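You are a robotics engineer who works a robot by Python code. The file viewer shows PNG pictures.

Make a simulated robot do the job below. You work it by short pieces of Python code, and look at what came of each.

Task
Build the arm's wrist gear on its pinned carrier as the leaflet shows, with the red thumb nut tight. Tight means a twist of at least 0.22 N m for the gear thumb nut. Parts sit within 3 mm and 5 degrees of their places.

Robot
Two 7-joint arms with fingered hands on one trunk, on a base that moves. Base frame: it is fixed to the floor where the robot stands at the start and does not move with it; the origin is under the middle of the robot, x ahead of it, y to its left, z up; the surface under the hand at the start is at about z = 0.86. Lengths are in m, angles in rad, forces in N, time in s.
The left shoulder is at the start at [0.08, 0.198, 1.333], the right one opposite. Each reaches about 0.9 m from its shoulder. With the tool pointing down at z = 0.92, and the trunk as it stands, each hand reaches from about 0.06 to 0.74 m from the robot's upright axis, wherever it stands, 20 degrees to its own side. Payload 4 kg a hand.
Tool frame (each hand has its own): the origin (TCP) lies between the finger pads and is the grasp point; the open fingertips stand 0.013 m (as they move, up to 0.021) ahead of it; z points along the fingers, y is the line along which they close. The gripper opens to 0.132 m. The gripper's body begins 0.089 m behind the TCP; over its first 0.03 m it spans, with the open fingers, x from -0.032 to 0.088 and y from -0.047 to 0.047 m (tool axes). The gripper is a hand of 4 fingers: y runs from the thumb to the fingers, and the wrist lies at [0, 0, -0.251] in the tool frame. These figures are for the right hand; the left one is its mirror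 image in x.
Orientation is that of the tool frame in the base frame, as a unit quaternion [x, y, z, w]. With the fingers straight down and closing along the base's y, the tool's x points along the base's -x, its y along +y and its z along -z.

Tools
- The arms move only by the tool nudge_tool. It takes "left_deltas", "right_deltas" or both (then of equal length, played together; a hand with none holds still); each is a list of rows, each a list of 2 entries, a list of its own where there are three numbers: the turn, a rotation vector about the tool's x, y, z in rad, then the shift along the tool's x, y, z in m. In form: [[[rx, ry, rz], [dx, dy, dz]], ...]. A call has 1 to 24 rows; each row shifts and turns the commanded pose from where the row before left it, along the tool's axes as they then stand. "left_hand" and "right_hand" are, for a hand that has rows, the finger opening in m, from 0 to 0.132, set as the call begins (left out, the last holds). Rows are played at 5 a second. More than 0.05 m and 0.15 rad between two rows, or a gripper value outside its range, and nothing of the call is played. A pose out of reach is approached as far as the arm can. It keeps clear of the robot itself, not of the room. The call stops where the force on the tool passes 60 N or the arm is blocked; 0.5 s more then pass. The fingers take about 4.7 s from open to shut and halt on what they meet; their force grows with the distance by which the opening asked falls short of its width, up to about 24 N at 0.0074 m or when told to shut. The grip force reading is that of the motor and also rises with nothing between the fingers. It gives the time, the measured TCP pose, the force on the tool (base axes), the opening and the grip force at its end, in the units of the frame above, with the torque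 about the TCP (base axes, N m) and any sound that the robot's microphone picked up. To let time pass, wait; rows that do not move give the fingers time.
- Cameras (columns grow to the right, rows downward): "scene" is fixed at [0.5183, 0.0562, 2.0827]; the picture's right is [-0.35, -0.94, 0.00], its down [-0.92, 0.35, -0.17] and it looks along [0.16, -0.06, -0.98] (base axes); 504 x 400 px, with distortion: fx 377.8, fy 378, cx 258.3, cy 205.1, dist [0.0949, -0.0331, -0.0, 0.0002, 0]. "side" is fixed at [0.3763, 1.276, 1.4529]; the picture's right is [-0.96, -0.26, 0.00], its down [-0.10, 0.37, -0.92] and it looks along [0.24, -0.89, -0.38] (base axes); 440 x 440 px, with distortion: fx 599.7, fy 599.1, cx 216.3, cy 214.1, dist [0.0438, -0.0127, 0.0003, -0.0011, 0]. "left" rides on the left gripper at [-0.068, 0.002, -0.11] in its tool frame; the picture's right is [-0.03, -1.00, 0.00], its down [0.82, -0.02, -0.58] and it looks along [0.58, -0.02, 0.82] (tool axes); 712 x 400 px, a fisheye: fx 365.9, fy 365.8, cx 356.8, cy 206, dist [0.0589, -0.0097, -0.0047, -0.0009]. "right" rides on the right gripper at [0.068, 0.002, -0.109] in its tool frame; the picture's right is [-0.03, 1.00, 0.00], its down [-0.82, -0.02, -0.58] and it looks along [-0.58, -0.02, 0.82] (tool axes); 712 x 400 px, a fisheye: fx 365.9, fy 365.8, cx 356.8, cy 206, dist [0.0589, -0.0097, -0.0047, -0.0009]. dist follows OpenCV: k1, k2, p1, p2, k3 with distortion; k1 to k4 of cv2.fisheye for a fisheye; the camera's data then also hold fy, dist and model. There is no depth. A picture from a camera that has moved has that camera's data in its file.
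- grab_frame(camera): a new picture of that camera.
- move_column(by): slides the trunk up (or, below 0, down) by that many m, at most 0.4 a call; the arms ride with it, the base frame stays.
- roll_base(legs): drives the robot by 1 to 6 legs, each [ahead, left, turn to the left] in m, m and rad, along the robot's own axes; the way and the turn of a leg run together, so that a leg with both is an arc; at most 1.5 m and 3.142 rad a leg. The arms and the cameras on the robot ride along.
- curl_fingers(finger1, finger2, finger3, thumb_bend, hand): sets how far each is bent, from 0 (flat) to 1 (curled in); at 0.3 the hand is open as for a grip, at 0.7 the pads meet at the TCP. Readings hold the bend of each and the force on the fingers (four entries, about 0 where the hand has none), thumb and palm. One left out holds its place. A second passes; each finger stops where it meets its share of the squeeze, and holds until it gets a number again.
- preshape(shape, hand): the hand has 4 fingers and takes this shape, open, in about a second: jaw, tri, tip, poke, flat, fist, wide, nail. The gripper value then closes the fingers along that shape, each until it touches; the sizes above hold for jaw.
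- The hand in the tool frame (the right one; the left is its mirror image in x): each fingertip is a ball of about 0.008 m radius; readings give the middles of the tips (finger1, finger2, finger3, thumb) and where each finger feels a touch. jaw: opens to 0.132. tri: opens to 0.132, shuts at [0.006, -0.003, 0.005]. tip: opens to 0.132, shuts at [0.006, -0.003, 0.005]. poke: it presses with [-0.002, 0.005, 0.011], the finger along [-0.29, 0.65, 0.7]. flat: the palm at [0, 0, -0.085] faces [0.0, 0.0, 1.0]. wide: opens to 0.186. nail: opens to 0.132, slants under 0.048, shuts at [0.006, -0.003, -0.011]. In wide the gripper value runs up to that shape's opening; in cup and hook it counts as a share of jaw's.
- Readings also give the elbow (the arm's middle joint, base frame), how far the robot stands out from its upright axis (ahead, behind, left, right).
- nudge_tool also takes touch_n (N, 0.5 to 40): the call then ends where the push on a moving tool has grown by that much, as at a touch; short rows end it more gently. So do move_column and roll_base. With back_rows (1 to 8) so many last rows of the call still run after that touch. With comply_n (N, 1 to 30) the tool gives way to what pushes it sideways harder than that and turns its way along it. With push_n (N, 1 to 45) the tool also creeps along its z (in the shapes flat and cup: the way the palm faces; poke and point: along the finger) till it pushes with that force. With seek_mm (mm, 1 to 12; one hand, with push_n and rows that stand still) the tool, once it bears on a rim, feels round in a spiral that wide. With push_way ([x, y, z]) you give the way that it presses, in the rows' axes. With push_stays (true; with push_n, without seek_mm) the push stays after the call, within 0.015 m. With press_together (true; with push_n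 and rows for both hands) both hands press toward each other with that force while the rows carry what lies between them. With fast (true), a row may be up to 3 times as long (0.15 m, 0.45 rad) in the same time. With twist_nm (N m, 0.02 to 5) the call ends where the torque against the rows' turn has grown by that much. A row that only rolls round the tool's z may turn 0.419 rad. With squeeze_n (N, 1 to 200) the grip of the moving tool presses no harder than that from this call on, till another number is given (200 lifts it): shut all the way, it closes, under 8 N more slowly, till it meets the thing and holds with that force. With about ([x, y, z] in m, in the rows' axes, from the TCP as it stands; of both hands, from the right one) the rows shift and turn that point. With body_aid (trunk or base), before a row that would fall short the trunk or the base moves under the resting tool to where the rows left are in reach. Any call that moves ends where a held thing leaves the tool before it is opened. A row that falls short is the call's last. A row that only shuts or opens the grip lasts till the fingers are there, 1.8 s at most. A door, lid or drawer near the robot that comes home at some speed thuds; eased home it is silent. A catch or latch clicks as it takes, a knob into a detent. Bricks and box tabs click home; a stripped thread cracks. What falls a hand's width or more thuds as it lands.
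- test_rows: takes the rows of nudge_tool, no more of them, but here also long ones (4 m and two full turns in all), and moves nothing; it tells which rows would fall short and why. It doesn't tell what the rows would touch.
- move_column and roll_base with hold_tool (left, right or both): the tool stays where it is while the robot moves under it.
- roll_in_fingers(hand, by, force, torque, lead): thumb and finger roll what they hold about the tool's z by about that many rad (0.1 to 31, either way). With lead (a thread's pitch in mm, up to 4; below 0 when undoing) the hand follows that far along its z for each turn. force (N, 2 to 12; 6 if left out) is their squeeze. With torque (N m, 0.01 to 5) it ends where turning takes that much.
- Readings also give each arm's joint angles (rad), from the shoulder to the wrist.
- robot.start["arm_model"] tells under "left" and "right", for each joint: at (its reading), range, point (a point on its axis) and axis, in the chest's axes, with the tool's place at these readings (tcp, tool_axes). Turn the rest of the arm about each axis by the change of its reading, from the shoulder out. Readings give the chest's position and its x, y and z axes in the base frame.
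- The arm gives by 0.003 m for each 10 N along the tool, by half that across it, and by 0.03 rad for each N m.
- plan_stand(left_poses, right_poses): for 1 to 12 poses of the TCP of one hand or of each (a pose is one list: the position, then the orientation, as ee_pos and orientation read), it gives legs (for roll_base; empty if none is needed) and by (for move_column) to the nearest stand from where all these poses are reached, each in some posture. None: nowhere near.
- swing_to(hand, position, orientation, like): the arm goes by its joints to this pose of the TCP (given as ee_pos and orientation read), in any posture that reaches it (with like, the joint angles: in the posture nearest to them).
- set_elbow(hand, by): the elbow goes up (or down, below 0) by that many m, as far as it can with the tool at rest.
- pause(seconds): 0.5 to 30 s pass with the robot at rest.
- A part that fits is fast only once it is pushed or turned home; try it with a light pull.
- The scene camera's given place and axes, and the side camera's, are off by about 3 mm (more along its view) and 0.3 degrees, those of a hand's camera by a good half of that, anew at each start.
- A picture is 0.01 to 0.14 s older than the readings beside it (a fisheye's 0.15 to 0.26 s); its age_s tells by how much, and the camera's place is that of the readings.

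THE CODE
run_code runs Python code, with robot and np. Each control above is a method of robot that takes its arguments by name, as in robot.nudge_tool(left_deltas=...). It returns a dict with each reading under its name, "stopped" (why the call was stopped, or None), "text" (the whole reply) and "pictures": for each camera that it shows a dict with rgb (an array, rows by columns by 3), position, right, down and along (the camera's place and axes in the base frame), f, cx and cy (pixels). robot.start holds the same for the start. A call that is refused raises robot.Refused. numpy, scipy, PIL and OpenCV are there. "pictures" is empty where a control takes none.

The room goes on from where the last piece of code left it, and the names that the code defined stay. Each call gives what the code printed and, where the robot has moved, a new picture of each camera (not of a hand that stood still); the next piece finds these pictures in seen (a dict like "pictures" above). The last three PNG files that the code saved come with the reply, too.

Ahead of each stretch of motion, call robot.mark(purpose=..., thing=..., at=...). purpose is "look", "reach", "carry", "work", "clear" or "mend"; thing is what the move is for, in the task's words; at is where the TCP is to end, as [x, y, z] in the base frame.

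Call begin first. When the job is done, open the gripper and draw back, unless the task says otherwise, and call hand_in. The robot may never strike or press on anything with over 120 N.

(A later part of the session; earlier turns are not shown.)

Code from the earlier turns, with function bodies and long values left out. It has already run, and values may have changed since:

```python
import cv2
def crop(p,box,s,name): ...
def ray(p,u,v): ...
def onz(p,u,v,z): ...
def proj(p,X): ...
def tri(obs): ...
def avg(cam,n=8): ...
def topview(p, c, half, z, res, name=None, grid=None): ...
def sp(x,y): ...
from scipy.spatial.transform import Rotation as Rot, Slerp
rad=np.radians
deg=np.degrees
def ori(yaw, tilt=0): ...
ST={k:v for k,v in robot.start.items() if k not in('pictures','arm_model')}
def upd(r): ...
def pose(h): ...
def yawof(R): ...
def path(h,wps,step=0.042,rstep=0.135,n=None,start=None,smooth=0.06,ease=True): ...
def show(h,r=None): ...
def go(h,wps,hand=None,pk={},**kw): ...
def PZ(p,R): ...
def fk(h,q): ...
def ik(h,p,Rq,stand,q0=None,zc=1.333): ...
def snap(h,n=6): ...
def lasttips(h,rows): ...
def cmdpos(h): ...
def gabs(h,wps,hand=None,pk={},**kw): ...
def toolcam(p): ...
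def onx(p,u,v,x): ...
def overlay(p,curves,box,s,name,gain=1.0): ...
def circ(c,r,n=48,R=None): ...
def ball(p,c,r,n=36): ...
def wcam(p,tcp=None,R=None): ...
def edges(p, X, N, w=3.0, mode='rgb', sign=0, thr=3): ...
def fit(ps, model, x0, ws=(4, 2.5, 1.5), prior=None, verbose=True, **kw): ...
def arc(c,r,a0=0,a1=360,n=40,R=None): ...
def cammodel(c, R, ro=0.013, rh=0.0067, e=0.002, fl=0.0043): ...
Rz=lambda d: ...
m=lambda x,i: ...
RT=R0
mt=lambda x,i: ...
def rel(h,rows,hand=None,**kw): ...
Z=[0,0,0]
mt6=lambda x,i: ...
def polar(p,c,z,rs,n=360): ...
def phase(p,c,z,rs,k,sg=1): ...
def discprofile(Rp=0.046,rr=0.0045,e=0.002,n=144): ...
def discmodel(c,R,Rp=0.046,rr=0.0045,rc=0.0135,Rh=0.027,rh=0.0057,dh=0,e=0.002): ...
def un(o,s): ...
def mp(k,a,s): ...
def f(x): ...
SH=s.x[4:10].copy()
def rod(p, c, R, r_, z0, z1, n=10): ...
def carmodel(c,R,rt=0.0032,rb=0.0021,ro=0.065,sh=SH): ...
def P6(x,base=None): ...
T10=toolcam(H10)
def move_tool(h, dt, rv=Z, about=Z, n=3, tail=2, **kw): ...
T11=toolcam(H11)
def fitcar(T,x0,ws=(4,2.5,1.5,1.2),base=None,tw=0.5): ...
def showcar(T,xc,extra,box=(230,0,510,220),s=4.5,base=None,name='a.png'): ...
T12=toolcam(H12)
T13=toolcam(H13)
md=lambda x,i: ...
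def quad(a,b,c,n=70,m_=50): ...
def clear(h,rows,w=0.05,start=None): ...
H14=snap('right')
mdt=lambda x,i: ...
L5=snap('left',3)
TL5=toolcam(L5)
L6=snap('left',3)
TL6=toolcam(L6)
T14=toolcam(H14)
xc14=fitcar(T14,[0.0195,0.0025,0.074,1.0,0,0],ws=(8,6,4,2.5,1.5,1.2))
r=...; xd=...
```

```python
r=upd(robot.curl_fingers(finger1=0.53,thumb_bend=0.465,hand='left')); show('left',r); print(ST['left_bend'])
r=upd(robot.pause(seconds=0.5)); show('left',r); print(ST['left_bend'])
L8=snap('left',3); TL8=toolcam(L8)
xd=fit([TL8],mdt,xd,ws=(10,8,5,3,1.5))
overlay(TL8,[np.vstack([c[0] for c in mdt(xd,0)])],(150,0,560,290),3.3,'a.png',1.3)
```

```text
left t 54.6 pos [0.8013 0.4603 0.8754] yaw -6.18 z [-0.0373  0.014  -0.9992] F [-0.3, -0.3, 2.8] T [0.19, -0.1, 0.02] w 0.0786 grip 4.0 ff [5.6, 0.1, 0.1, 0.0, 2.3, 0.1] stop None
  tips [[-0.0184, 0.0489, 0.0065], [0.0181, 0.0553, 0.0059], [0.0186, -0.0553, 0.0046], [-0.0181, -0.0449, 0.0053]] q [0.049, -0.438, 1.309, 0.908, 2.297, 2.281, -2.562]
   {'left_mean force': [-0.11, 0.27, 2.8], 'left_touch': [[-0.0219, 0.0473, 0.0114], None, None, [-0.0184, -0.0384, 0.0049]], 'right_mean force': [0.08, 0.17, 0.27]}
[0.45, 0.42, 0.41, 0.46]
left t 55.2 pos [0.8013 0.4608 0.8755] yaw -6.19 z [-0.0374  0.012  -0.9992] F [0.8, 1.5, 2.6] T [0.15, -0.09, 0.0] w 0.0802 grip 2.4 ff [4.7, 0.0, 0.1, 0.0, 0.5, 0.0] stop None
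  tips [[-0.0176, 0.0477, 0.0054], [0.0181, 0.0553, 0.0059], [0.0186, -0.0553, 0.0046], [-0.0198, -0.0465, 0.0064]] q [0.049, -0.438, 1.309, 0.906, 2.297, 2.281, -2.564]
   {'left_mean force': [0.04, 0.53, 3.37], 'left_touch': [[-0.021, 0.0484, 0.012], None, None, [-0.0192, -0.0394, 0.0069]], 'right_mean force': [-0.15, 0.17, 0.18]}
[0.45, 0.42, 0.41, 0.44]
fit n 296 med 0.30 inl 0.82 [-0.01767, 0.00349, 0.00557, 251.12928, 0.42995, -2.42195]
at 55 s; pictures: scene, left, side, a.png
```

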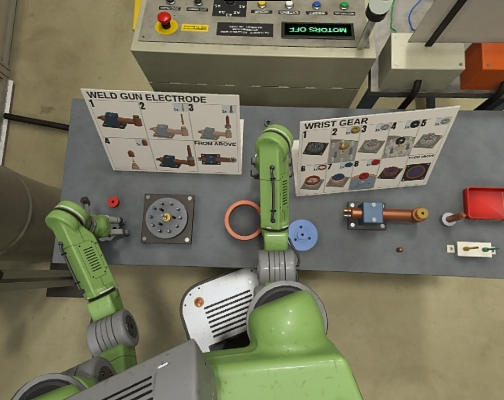

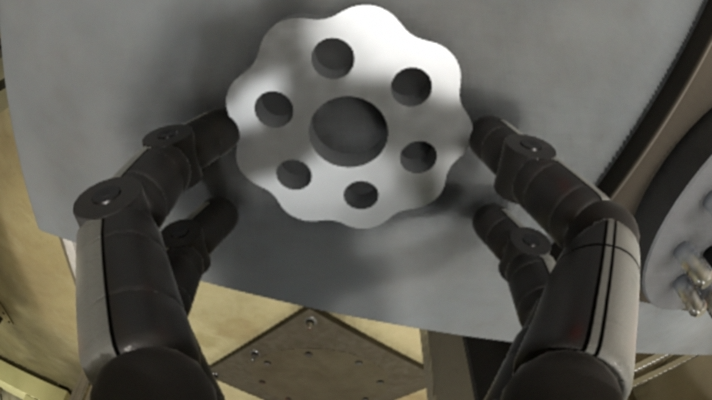

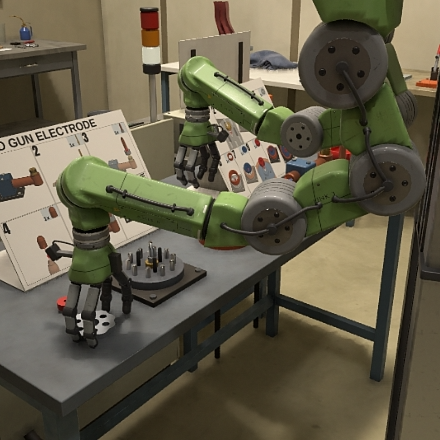

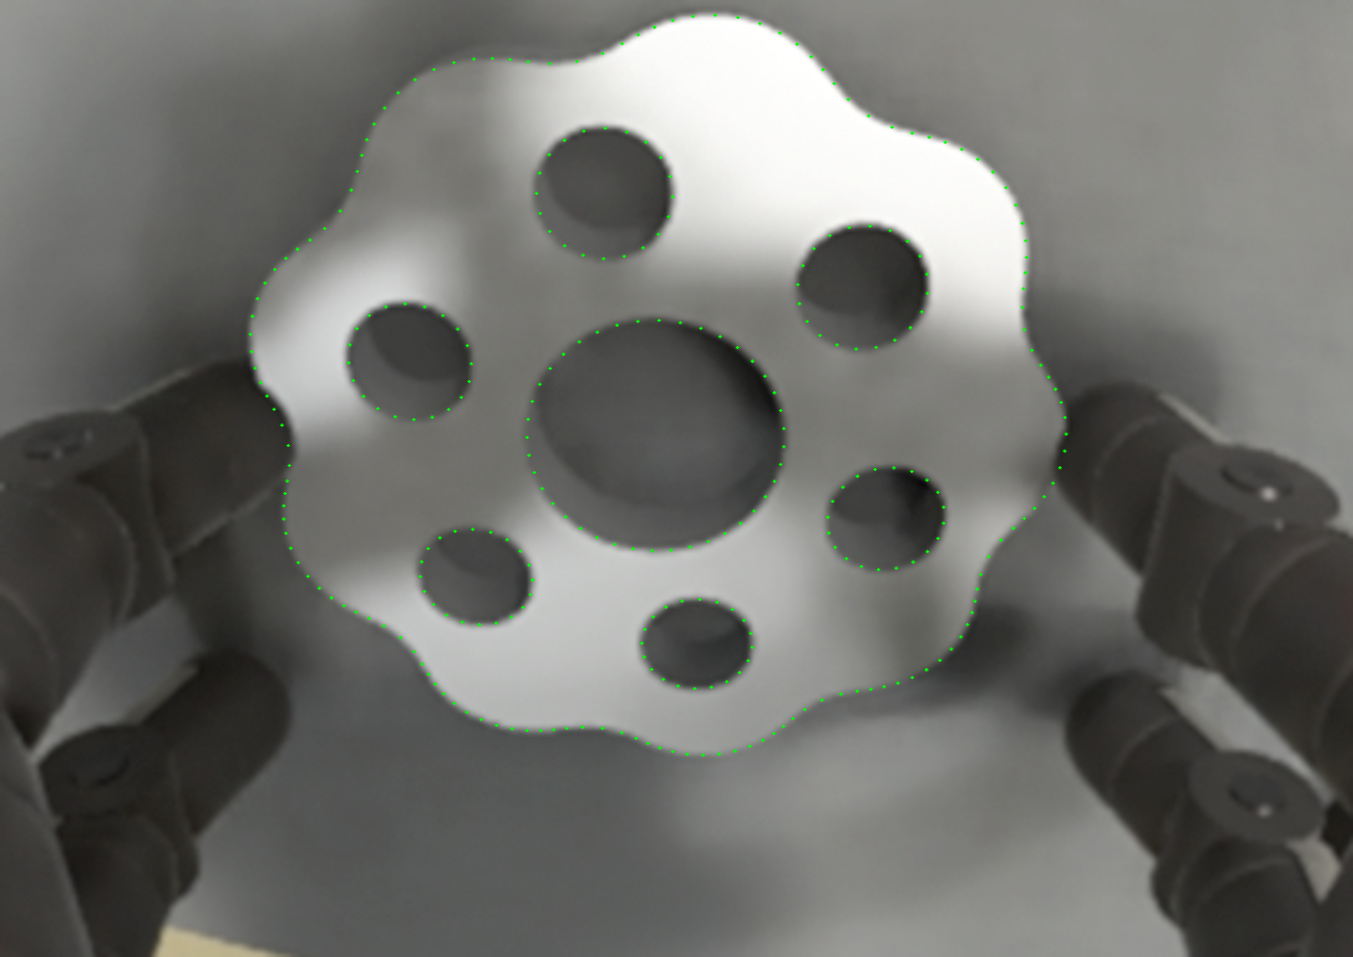

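```python
r=upd(robot.curl_fingers(thumb_bend=0.495,hand='left')); show('left',r); print(ST['left_bend'])
L8=snap('left',2); xd=fit([toolcam(L8)],mdt,xd,ws=(10,8,5,3,1.5))
r=upd(robot.pause(seconds=0.6)); show('left',r); print(ST['left_bend'])
L8=snap('left',3); TL8=toolcam(L8)
xd=fit([TL8],mdt,xd,ws=(10,8,5,3,1.5))
overlay(TL8,[np.vstack([c[0] for c in mdt(xd,0)])],(150,0,560,290),3.3,'a.png',1.3)
```

```text
left t 56.5 pos [0.8012 0.4588 0.8747] yaw -6.30 z [-0.0394  0.0122 -0.9991] F [-0.6, -0.2, 2.3] T [0.19, -0.05, 0.05] w 0.078 grip 6.1 ff [7.0, 0.0, 0.1, 0.1, 4.3, 0.1] stop None
  tips [[-0.0182, 0.0546, 0.0063], [0.0181, 0.0553, 0.0059], [0.0186, -0.0553, 0.0046], [-0.0201, -0.04, 0.0053]] q [0.049, -0.438, 1.307, 0.906, 2.299, 2.281, -2.564]
   {'left_mean force': [-0.04, -1.02, 2.71], 'left_touch': [[-0.0207, 0.0517, 0.0088], None, None, [-0.0198, -0.0322, 0.0049]], 'right_mean force': [-0.11, -0.01, 0.14]}
[0.42, 0.42, 0.41, 0.5]
fit n 106 med 0.41 inl 0.66 [-0.0184, 0.00506, 0.00184, 242.43288, -8.87093, -8.12513]
left t 57.1 pos [0.802  0.4601 0.8763] yaw -6.07 z [-0.0394  0.0121 -0.9991] F [-0.2, 1.8, 3.5] T [0.08, -0.1, 0.02] w 0.0805 grip 2.9 ff [3.9, 0.1, 0.1, 0.1, 1.4, 0.0] stop None
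  tips [[-0.0176, 0.0503, 0.0059], [0.0181, 0.0553, 0.0059], [0.0186, -0.0553, 0.0046], [-0.0175, -0.0448, 0.0059]] q [0.051, -0.438, 1.309, 0.906, 2.297, 2.281, -2.562]
   {'left_mean force': [0.14, 1.38, 3.4], 'left_touch': [[-0.0216, 0.05, 0.0129], None, None, [-0.0217, -0.0461, 0.0125]], 'right_mean force': [0.04, 0.17, 0.15]}
[0.44, 0.42, 0.41, 0.45]
fit n 301 med 0.21 inl 0.84 [-0.01717, 0.00552, 0.00545, 250.0594, 0.42642, -2.31632]
at 57 s; pictures: scene, side, a.png
```

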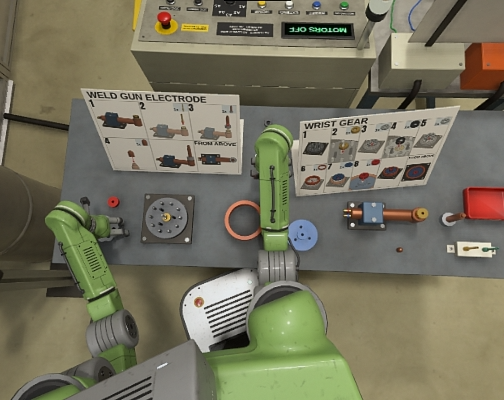

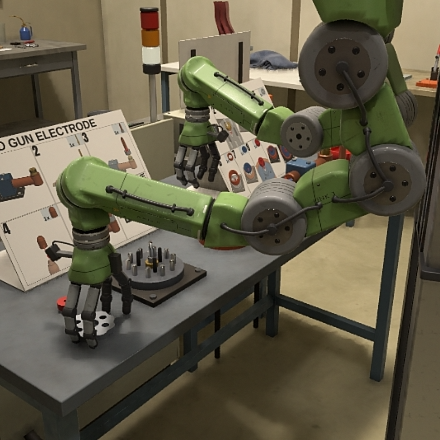

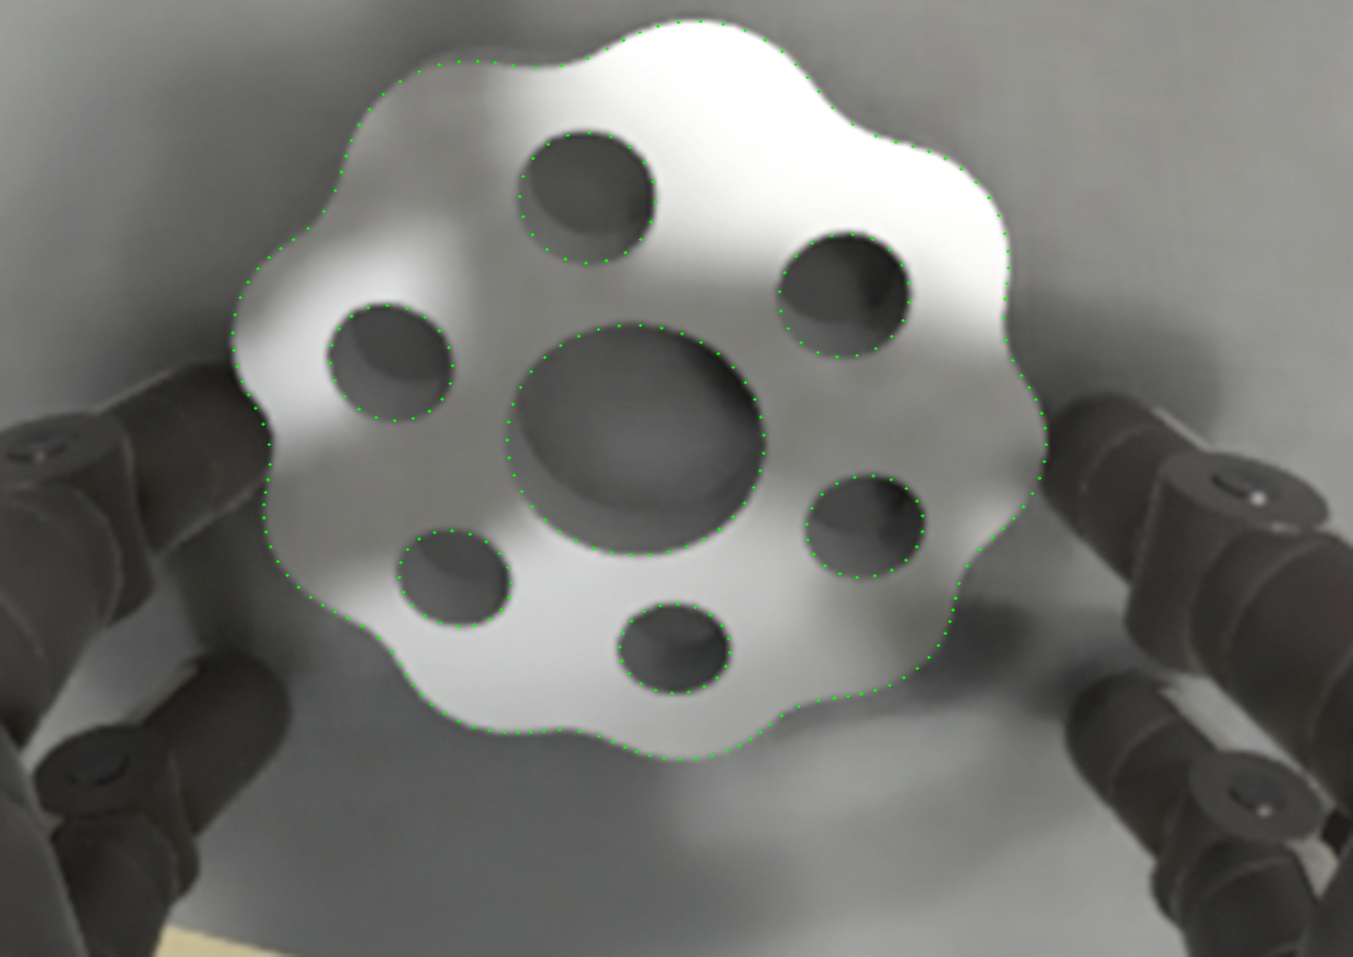

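```python
r=rel('left',[[Z,Z]],squeeze_n=21)
r=upd(robot.curl_fingers(finger1=0.75,thumb_bend=0.75,hand='left')); show('left',r); print(ST['left_bend'])
r=upd(robot.pause(seconds=0.6)); show('left',r); print(ST['left_bend'])
def fitdisc(T,x0,dys=(0,0.005,-0.005,0.01,-0.01),dzs=(0,)):
    best=None
    for dz in dzs:
      for dy in dys:
        x=np.array(x0,float); x[1]+=dy; x[2]+=dz
        try: x=fit([T],mdt,x,ws=(8,5,3,1.5),verbose=False)
        except Exception: continue
        sc=sum(edges(T,X,N,1.0)[2].sum() for X,N,o in mdt(x,0))
        if best is None or sc>best[0]: best=(sc,x)
        if sc>240: break
      if best and best[0]>240: break
    print('disc',best[0],np.round(best[1],5).tolist()); return best[1]
L8=snap('left',3); TL8=toolcam(L8); xd=fitdisc(TL8,xd)
overlay(TL8,[np.vstack([c[0] for c in mdt(xd,0)])],(150,0,560,290),3.3,'a.png',1.3)
```

```text
left t 57.8 pos [0.8007 0.4595 0.8752] yaw -6.18 z [-0.0372  0.016  -0.9992] F [-0.7, -0.2, 3.0] T [0.26, -0.07, 0.0] w 0.0782 grip 3.9 ff [6.7, 0.0, 0.0, 0.0, 2.5, 0.0] stop None
  tips [[-0.0184, 0.0509, 0.0059], [0.0181, 0.0553, 0.0059], [0.0186, -0.0553, 0.0046], [-0.0195, -0.0419, 0.0054]] q [0.047, -0.44, 1.309, 0.908, 2.295, 2.281, -2.56]
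   {'left_mean force': [-0.21, 0.14, 3.21], 'left_touch': [[-0.0213, 0.0496, 0.0111], None, None, [-0.0184, -0.0358, 0.0052]], 'right_mean force': [-0.03, 0.3, 0.09], "left joints allow a turn about the tool's z of": [0.524, -5.934]}
left t 58.8 pos [0.8021 0.4588 0.8754] yaw -6.19 z [-0.0378  0.0041 -0.9993] F [2.2, -1.1, 5.0] T [-0.08, -0.1, 0.0] w 0.0768 grip 10.4 ff [9.1, 0.0, 0.1, 0.0, 11.7, 0.1] stop None
  tips [[-0.0184, 0.0522, 0.0059], [0.0181, 0.0553, 0.0059], [0.0186, -0.0553, 0.0046], [-0.0195, -0.0399, 0.0072]] q [0.052, -0.438, 1.309, 0.906, 2.306, 2.283, -2.566]
   {'left_mean force': [0.06, -1.05, 4.14], 'left_touch': [[-0.0192, 0.0469, 0.0063], None, None, [-0.0192, -0.036, 0.0077]], 'right_mean force': [0.0, 0.08, 0.0]}
[0.43, 0.42, 0.41, 0.45]
left t 59.4 pos [0.8021 0.4588 0.8754] yaw -6.19 z [-0.0378  0.0041 -0.9993] F [1.5, -1.0, 3.5] T [-0.12, -0.09, 0.03] w 0.0768 grip 10.2 ff [9.0, 0.0, 0.0, 0.1, 11.6, 0.0] stop None
  tips [[-0.0184, 0.0522, 0.0059], [0.0181, 0.0553, 0.0059], [0.0186, -0.0553, 0.0046], [-0.0195, -0.0399, 0.0072]] q [0.052, -0.438, 1.309, 0.908, 2.306, 2.283, -2.566]
   {'left_mean force': [0.49, -1.01, 4.26], 'left_touch': [[-0.0196, 0.0476, 0.007], None, None, [-0.0191, -0.036, 0.0076]], 'right_mean force': [0.06, 0.27, -0.22]}
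[0.43, 0.42, 0.41, 0.45]
disc 284 [-0.01743, 0.00819, 0.0059, 250.13331, -0.12401, -2.18689]
at 59 s; pictures: scene, left, side, a.png
```

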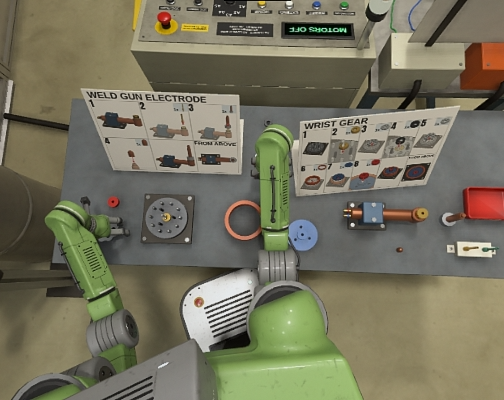

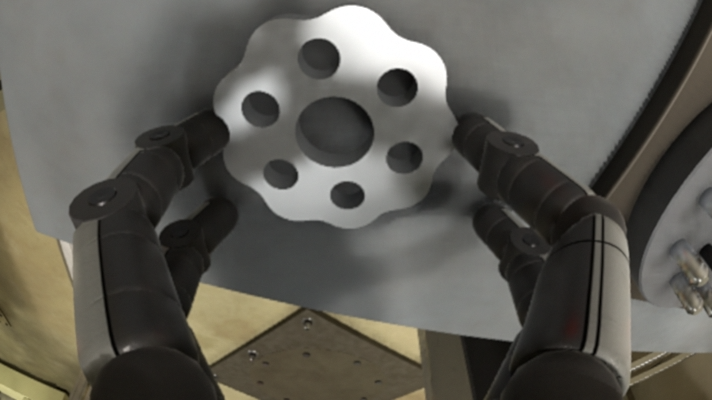

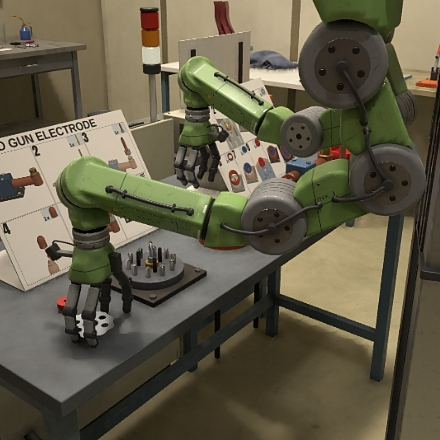

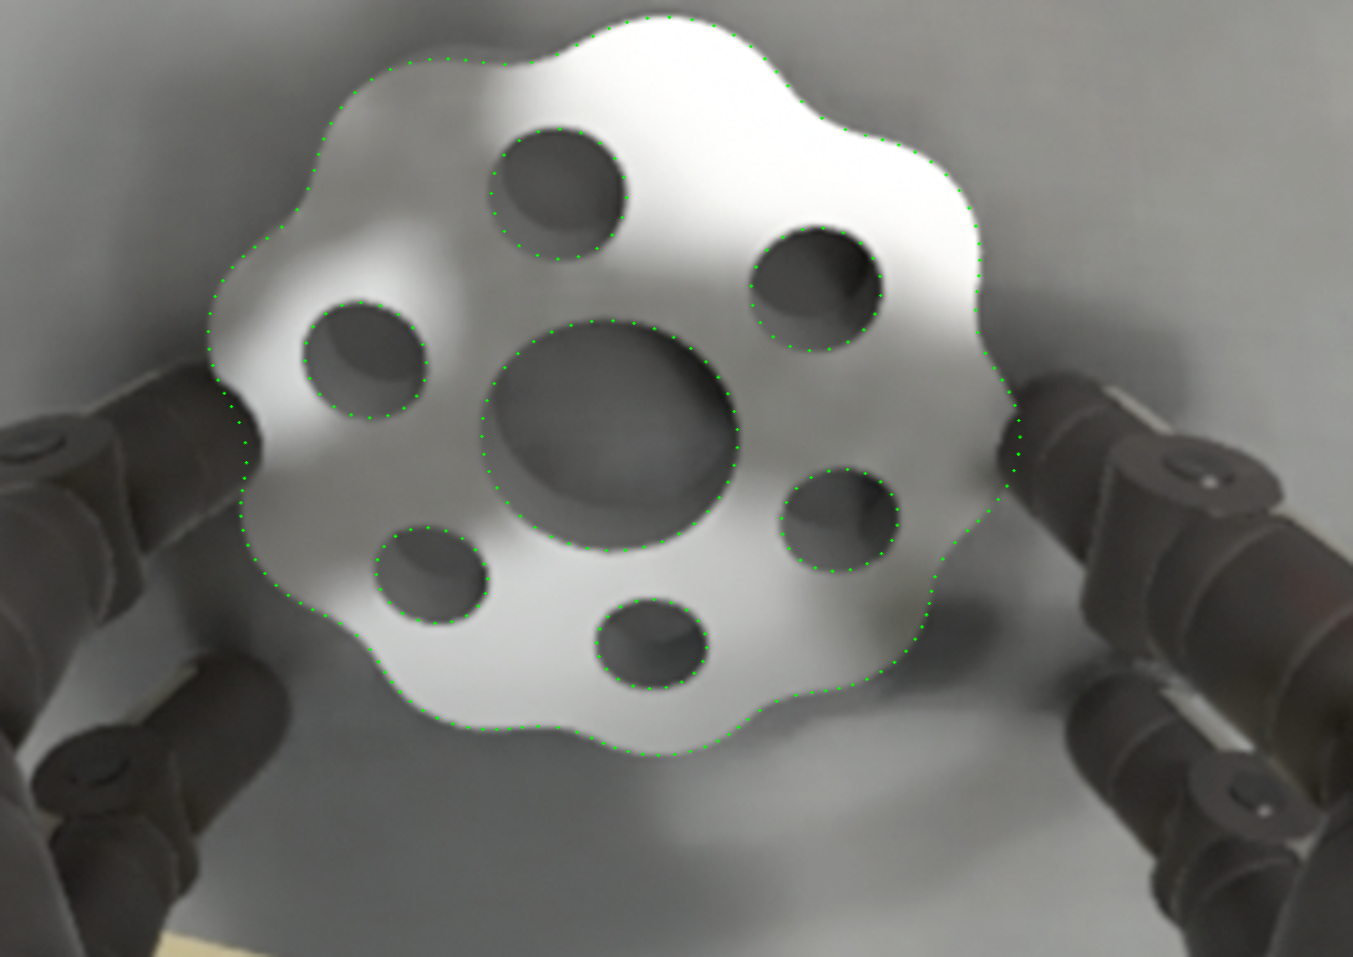

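```python
robot.mark(purpose='carry',thing='first lobed disc',at=[0.762,0.262,0.905])
r=rel('left',[[Z,[0,0,-0.0015]],[Z,[0,0,-0.0025]],[Z,[0,0,-0.004]],[Z,[0,0,-0.003]],[Z,Z],[Z,Z]])
L9=snap('left',3); TL9=toolcam(L9); xd=fitdisc(TL9,xd,dzs=(0,0.01))
overlay(TL9,[np.vstack([c[0] for c in mdt(xd,0)])],(150,0,560,290),3.3,'a.png',1.3)
c_,R_=P6(xc14)
xb=fit([T14],lambda x,i:[(*arc(c_+R_.apply([x[0],x[1],0.008]),x[2],30,330,50,R=R_),{})],[0.002,0,0.0129])
```

```text
left t 60.9 pos [0.802  0.4605 0.8837] yaw -6.19 z [-0.0457  0.0065 -0.9989] F [-0.5, 0.7, -2.6] T [-0.03, 0.05, 0.0] w 0.0767 grip 8.9 ff [8.9, 0.0, 0.0, 0.0, 8.7, 0.1] stop None
  tips [[-0.018, 0.0526, 0.0054], [0.0181, 0.0553, 0.0059], [0.0186, -0.0553, 0.0046], [-0.0185, -0.0388, 0.0069]] q [0.054, -0.445, 1.342, 0.895, 2.279, 2.318, -2.59]
   {'left_mean force': [0.03, 0.04, -2.55], 'left_touch': [[-0.0195, 0.0473, 0.0058], None, None, [-0.0182, -0.0343, 0.007]], 'right_mean force': [0.28, -0.1, -0.11], "left joints allow a turn about the tool's z of": [0.524, -5.934]}
disc 281 [-0.01727, 0.00872, 0.00658, 249.74689, -0.08178, -2.75561]
fit n 50 med 0.18 inl 0.98 [0.00228, 0.00024, 0.0129]
at 61 s; pictures: scene, left, side, a.png
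```

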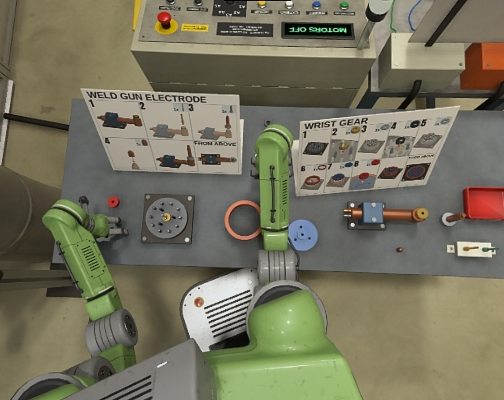

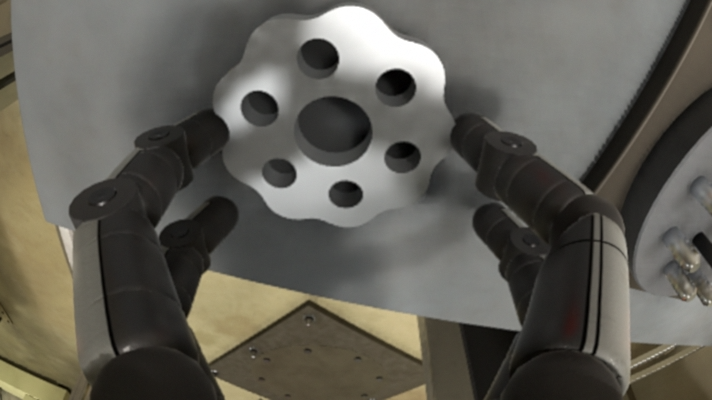

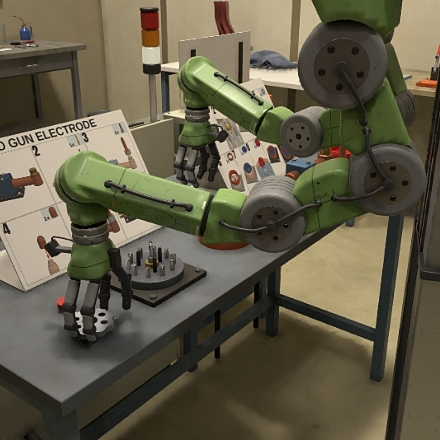

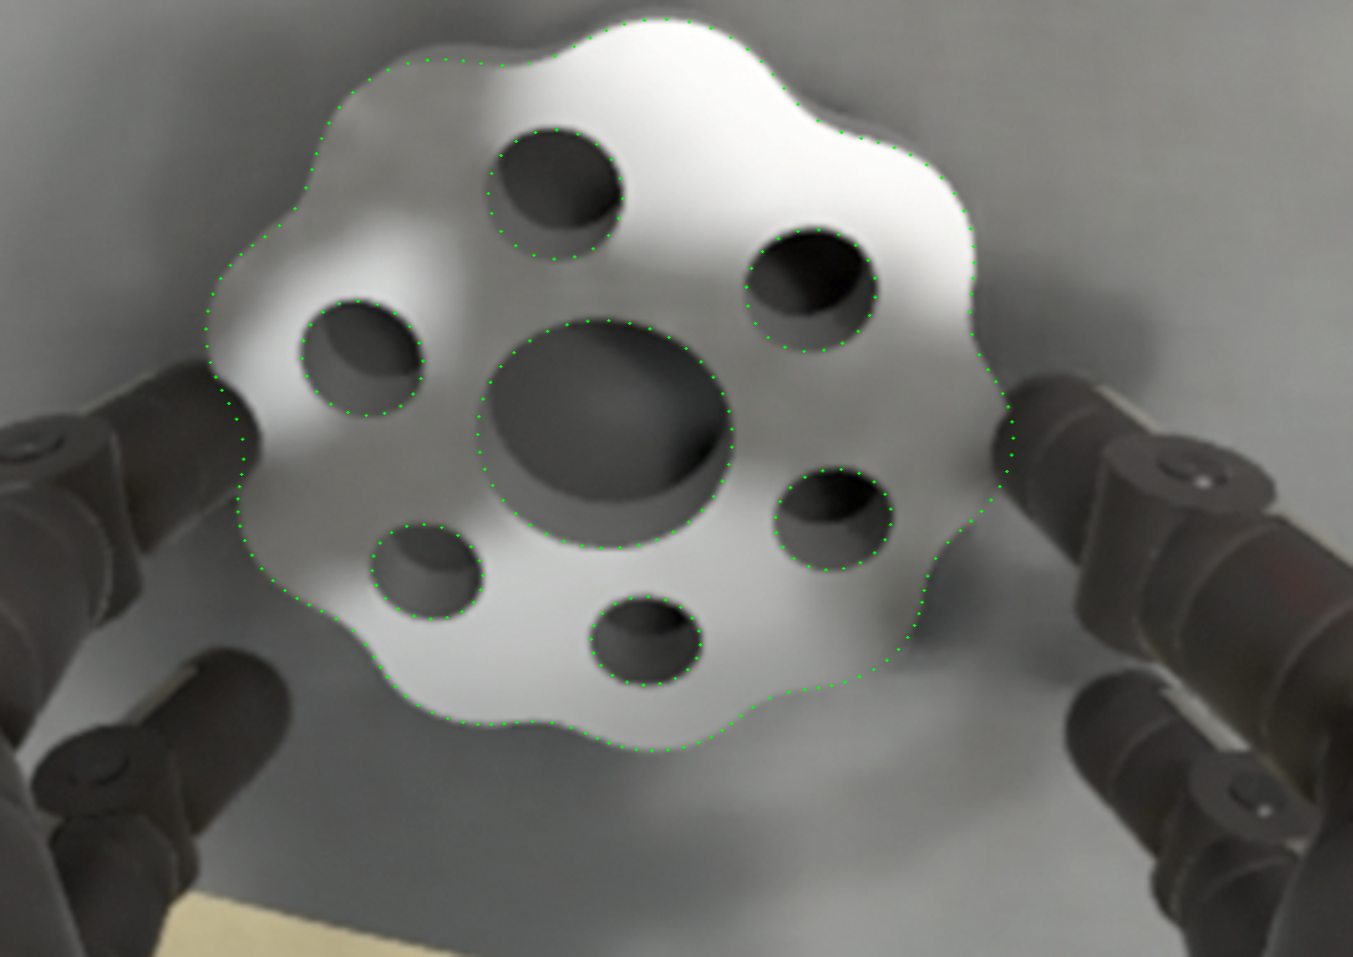

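```python
r=upd(robot.pause(seconds=0.8)); show('left')
L9=snap('left',3); TL9=toolcam(L9); xd=fitdisc(TL9,xd,dzs=(0,0.01))
RC=Rz(-112.6); PC=np.array([0.7815,0.2703,0.8900])
def tool_for(xpart,pw,Rw):
    c_,R_=P6(xpart); Rt=Rw*R_.inv(); return np.array(pw)-Rt.apply(c_),Rt
tp,Rt=tool_for(xd,PC+RC.apply([0.0022,0.0001,0.0542+0.008+0.009]),RC)
cL=cmdpos('left'); RL=pose('left')[1]
rows=path('left',[(cL+[0,-0.005,0.06],RL),(np.r_[cL[:2]*0.7+tp[:2]*0.3,tp[2]+0.002],Rt),(tp,Rt)],start=(cL,RL),step=0.024)
print(tp,yawof(Rt),len(rows)); print(robot.test_rows(left_deltas=rows+[[Z,[0,0,0.063]]])['text'])
for k,t in enumerate(ST['left_fingertips']):
    q=RC.inv().apply(tp+Rt.apply(t)-PC); print(k,q,min(np.linalg.norm(q[:2]-np.array(mp('rb',36*j,SH))[:2]) for j in range(10)))
```

```text
left t 61.7 pos [0.802  0.4605 0.8838] yaw -6.19 z [-0.0457  0.0065 -0.9989] F [0.3, -0.5, -3.5] T [-0.02, 0.03, 0.01] w 0.0767 grip 8.5 ff [8.9, 0.1, 0.0, 0.0, 8.7, 0.0] stop None
  tips [[-0.018, 0.0526, 0.0054], [0.0181, 0.0553, 0.0059], [0.0186, -0.0553, 0.0046], [-0.0185, -0.0388, 0.0069]] q [0.054, -0.445, 1.34, 0.895, 2.279, 2.318, -2.59]
disc 279 [-0.01726, 0.00872, 0.00659, 249.80325, -0.08106, -2.64519]
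[0.7635 0.2602 0.9686] -2.405127743404273 13
every row is in reach
left fingertips at the last pose, as now bent (base frame): [[0.78, 0.313, 0.899], [0.744, 0.316, 0.902], [0.739, 0.206, 0.902], [0.777, 0.221, 0.898]]
0 [-0.0393 -0.0143  0.0723] 0.012883437097245985
1 [-0.0293 -0.0491  0.0735] 0.016060364592026168
2 [ 0.0746 -0.0113  0.0749] 0.030801943806853714
3 [0.0464 0.0177 0.0709] 0.013113013043397497
at 62 s; pictures: scene, side
```

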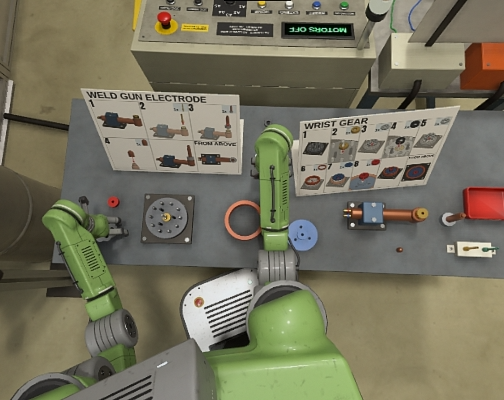

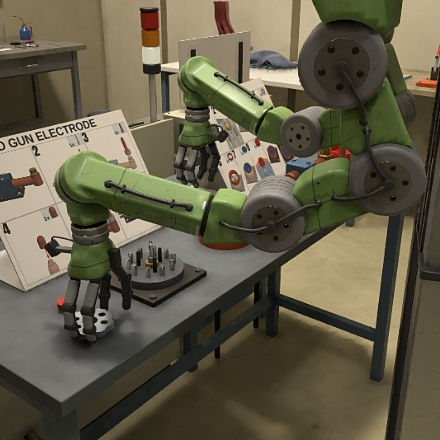

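```python
r=rel('left',rows+[[Z,Z]]*2)
L10=snap('left',5); TL10=toolcam(L10); xd=fitdisc(TL10,xd)
def guess_car(H):
    c=H['R'].inv().apply(PC-H['tcp']); Rr=H['R'].inv()*RC
    zc=Rr.apply([0,0,1.0]); tl=Rot.align_vectors([zc],[[0,0,-1.0]])[0]; yw=deg((RT.inv()*tl.inv()*Rr).as_rotvec()[2])
    return np.r_[c,yw,deg(tl.as_rotvec()[:2])]
g=guess_car(L10); print(g)
showcar(TL10,g,mdt(xd,0),(170,0,520,250),3.8)
```

```text
left t 65.0 pos [0.7631 0.2597 0.9693] yaw -2.40 z [-0.0399  0.0028 -0.9992] F [0.3, -1.0, -2.9] T [0.01, 0.04, 0.0] w 0.0767 grip 8.7 ff [8.9, 0.1, 0.0, 0.0, 8.5, 0.0] stop None
  tips [[-0.018, 0.0526, 0.0054], [0.0181, 0.0553, 0.0059], [0.0186, -0.0553, 0.0046], [-0.0185, -0.0388, 0.0069]] q [-0.473, -0.424, 1.506, 0.909, 1.983, 2.735, -2.314]
   {'left_mean force': [-0.08, 0.02, -2.64], 'left_touch': [[-0.0186, 0.0468, 0.006], None, None, [-0.0181, -0.0339, 0.0072]], 'right_mean force': [-0.06, -0.32, 0.68], "left joints allow a turn about the tool's z of": [0.698, -5.411]}
disc 256 [-0.01722, 0.00872, 0.00678, 249.68913, -0.49567, -2.65054]
[  -0.0211    0.0113    0.0785 -110.1939    0.0664   -2.2929]
at 65 s; pictures: scene, left, side, a.png
```

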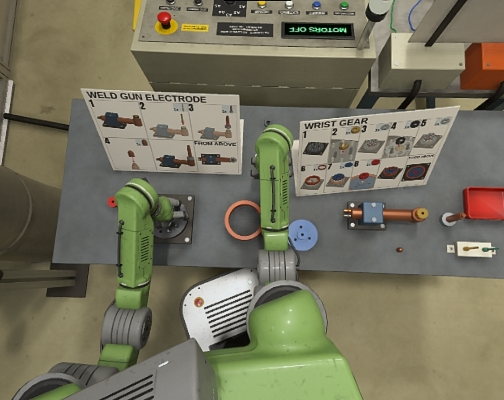

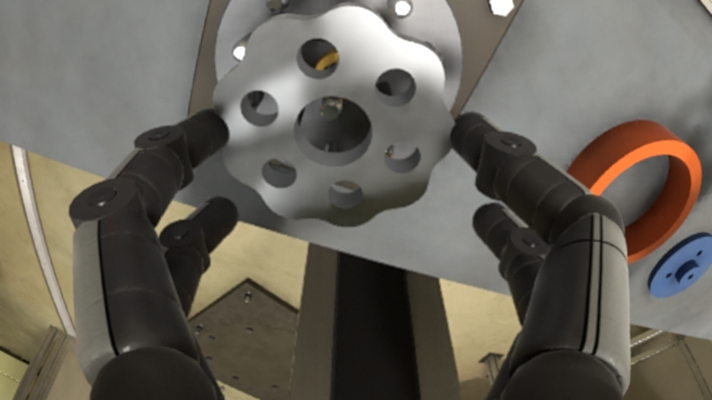

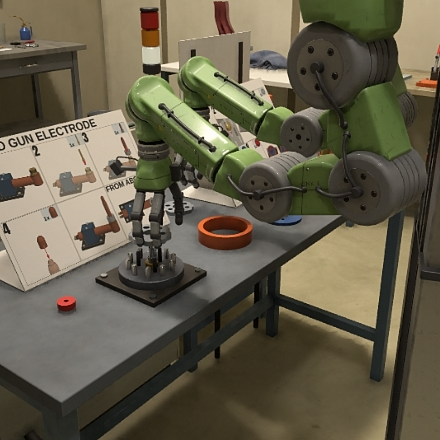

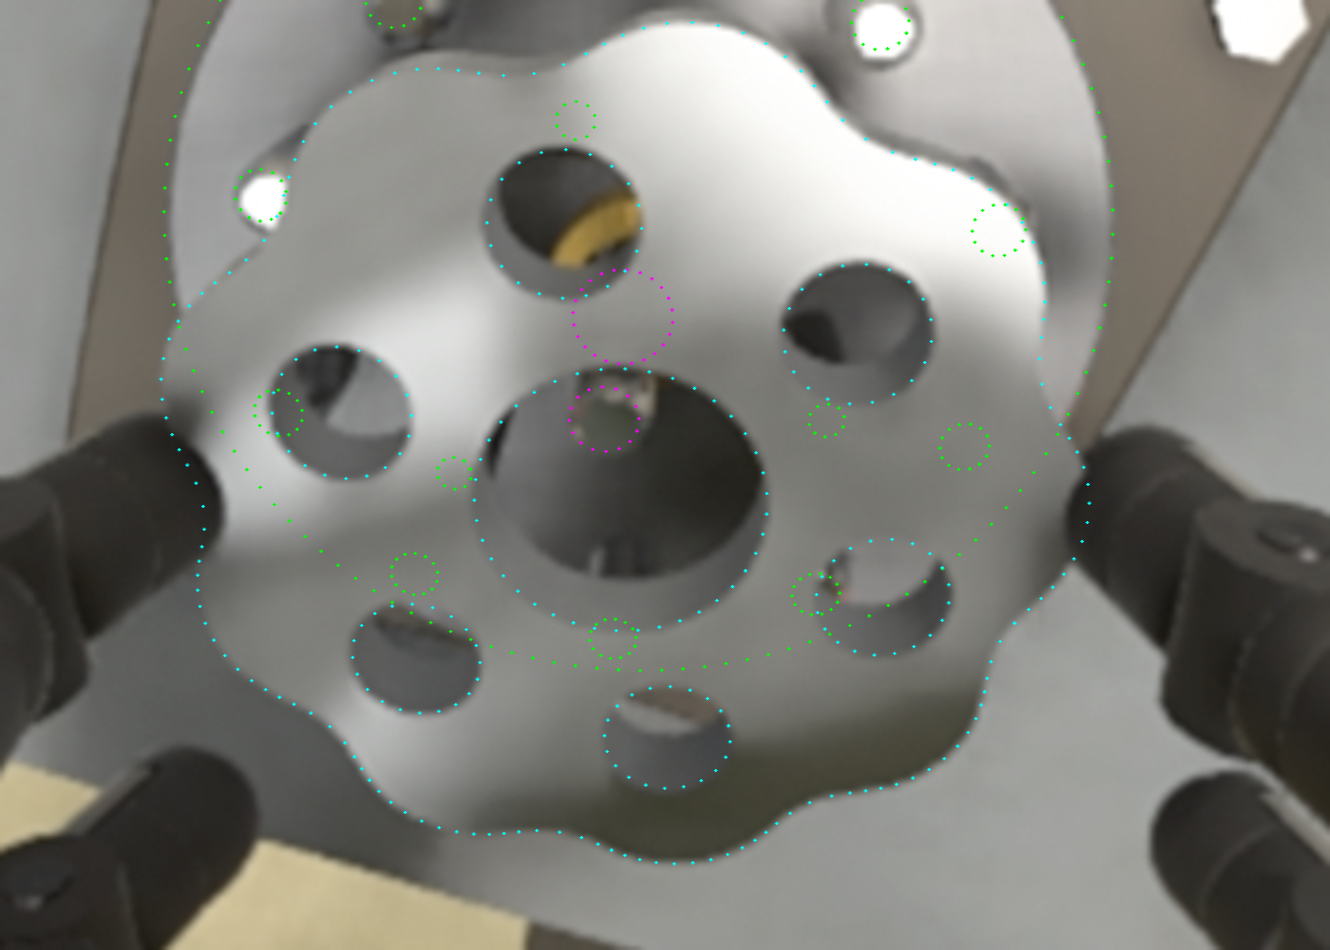

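```python
def plate(c,R,hs=0.08,z=-0.018,n=24):
    u=np.linspace(-hs*0.93,hs*0.93,n); out=[]
    for k in range(4):
        Rk=R*Rz(90*k); out.append((np.array(c)+Rk.apply(np.c_[hs+0*u,u,z+0*u]),Rk.apply(np.tile([1.0,0,0],(n,1))),{}))
    return out
def fingermask(T):
    mk=np.zeros(T['rgb'].shape[:2],np.uint8)
    for t in T['tips']:
        sg=np.sign(t[1]); j2=np.array([t[0],t[1]*0.72+sg*0.020,-0.018]); j1=np.array([t[0],t[1]*0.3+sg*0.042,-0.046]); j0=np.array([t[0],sg*0.036,-0.09])
        for a,b,r_ in ((t,j2,0.0095),(j2,j1,0.012),(j1,j0,0.014)):
            for s_ in np.linspace(0,1,6): cv2.fillConvexPoly(mk,proj(T,ball(T,a+(b-a)*s_,r_,16)).astype(np.int32),1)
    return mk
def partmask(T,mk,c,R,r_,h_,rin=None):
    pts=proj(T,np.vstack([circ(c,r_,48,R),circ(c+R.apply([0,0,-h_]),r_,48,R)])); m2=np.zeros_like(mk)
    cv2.fillConvexPoly(m2,cv2.convexHull(pts.astype(np.int32)),1)
    if rin:
        a=np.zeros_like(mk);b=np.zeros_like(mk)
        cv2.fillPoly(a,[proj(T,circ(c,rin,48,R)).astype(np.int32)],1); cv2.fillPoly(b,[proj(T,circ(c+R.apply([0,0,-h_]),rin,48,R)).astype(np.int32)],1); m2[(a&b)>0]=0
    return mk|m2
def vis(T,mk,X):
    uv=np.round(proj(T,X)).astype(int); ok=(uv[:,0]>2)&(uv[:,1]>2)&(uv[:,0]<709)&(uv[:,1]<397)
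    return ok&(mk[np.clip(uv[:,1],0,399),np.clip(uv[:,0],0,711)]==0)
Ts=[T10,T11,T12,T13]; xs=[fitcar(T,x0) for T,x0 in zip(Ts,[[0.02006,0.00772,0.08531,-0.3,0,0],[0.01947,0.00325,0.07617,1,0,0],[0.02075,0.00244,0.04362,1,0,0],[0.01925,0.00223,0.01859,1,0,0]])]
mks=[fingermask(T) for T in Ts]
for z0 in (-0.018,):
    V=[[vis(T,mk,X) for X,N,o in plate(*P6(x_),0.08,z0)] for T,mk,x_ in zip(Ts,mks,xs)]
    mpl=lambda x,i:[(X[v],N[v],o) for (X,N,o),v in zip(plate(P6(xs[i])[0],P6(xs[i])[1]*Rz(x[2]),x[0],x[1]),V[i]) if v.sum()>1]
    xp=fit(Ts,mpl,[0.08,z0,0],ws=(7,5,3,1.5))
PL=xp[:2].copy()
def fullcar(c,R,skip=()):
    cm=carmodel(c,R,0.00312,0.00212,0.0649)
    out=([] if 'rim' in skip else cm[:1])+([] if 'ring' in skip else cm[1:11])+([] if 'black' in skip else cm[11:])
    return out+plate(c,R,*PL)+([] if 'stud' in skip else [(*arc(np.array(c)+R.apply([0,0,SH[5]]),0.0033,n=16,R=R),{})])
def fitcar2(T,x0,part=None,skip=(),ws=(4,2.5,1.5,1.2),tw=4.0):
    mk0=fingermask(T); mk=partmask(T,mk0,*part) if part else mk0
    V=[]
    for X,N,o in fullcar(*P6(x0),skip):
        above=(part[1].inv().apply(X-part[0])[:,2]>0) if part else np.ones(len(X),bool)
        V.append(np.where(above,vis(T,mk0,X),vis(T,mk,X)))
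    mm=lambda x,i:[(X[v],N[v],o) for (X,N,o),v in zip(fullcar(*P6(x),skip),V) if v.sum()>1]
    x=fit([T],mm,x0,ws=ws,prior=lambda x:[(x[4]-x0[4])*tw,(x[5]-x0[5])*tw]); T['carpts']=np.vstack([c[0] for c in mm(x,0)]); return x
def inC(xc,xp):
    c_,R_=P6(xc); d_,Rd=P6(xp); return R_.inv().apply(d_-c_),deg((R_.inv()*Rd).as_rotvec())
xc=fitcar2(TL10,g,(*P6(xd),0.044,0.008,0.012)); print(inC(xc,xd))
overlay(TL10,[TL10['carpts']],(150,0,560,250),3.3,'a.png',1.2)
overlay(T13,[np.vstack([c[0] for c in mpl(xp,3)])],(130,0,590,290),3,'b.png',1.2)
```

```text
fit n 169 med 0.20 inl 0.90 [0.02006, 0.00772, 0.08532, -0.31707, 0.07696, -0.05679]
fit n 175 med 0.19 inl 0.85 [0.01947, 0.00325, 0.07617, 1.05098, -0.04296, 0.07768]
fit n 166 med 0.20 inl 0.90 [0.02075, 0.00244, 0.04362, 1.05826, 0.02109, 0.06727]
fit n 170 med 0.22 inl 0.91 [0.01924, 0.00223, 0.01858, 1.00903, -0.00782, 0.01447]
fit n 135 med 0.21 inl 0.97 [0.08007, -0.01977, -0.13479]
fit n 74 med 0.11 inl 0.91 [-0.02002, 0.01084, 0.08019, -110.3219, -0.10172, -2.5666]
(array([0.0017, 0.0012, 0.0735]), array([-0.058 ,  0.3985,  0.0023]))
at 65 s; pictures: a.png, b.png
```

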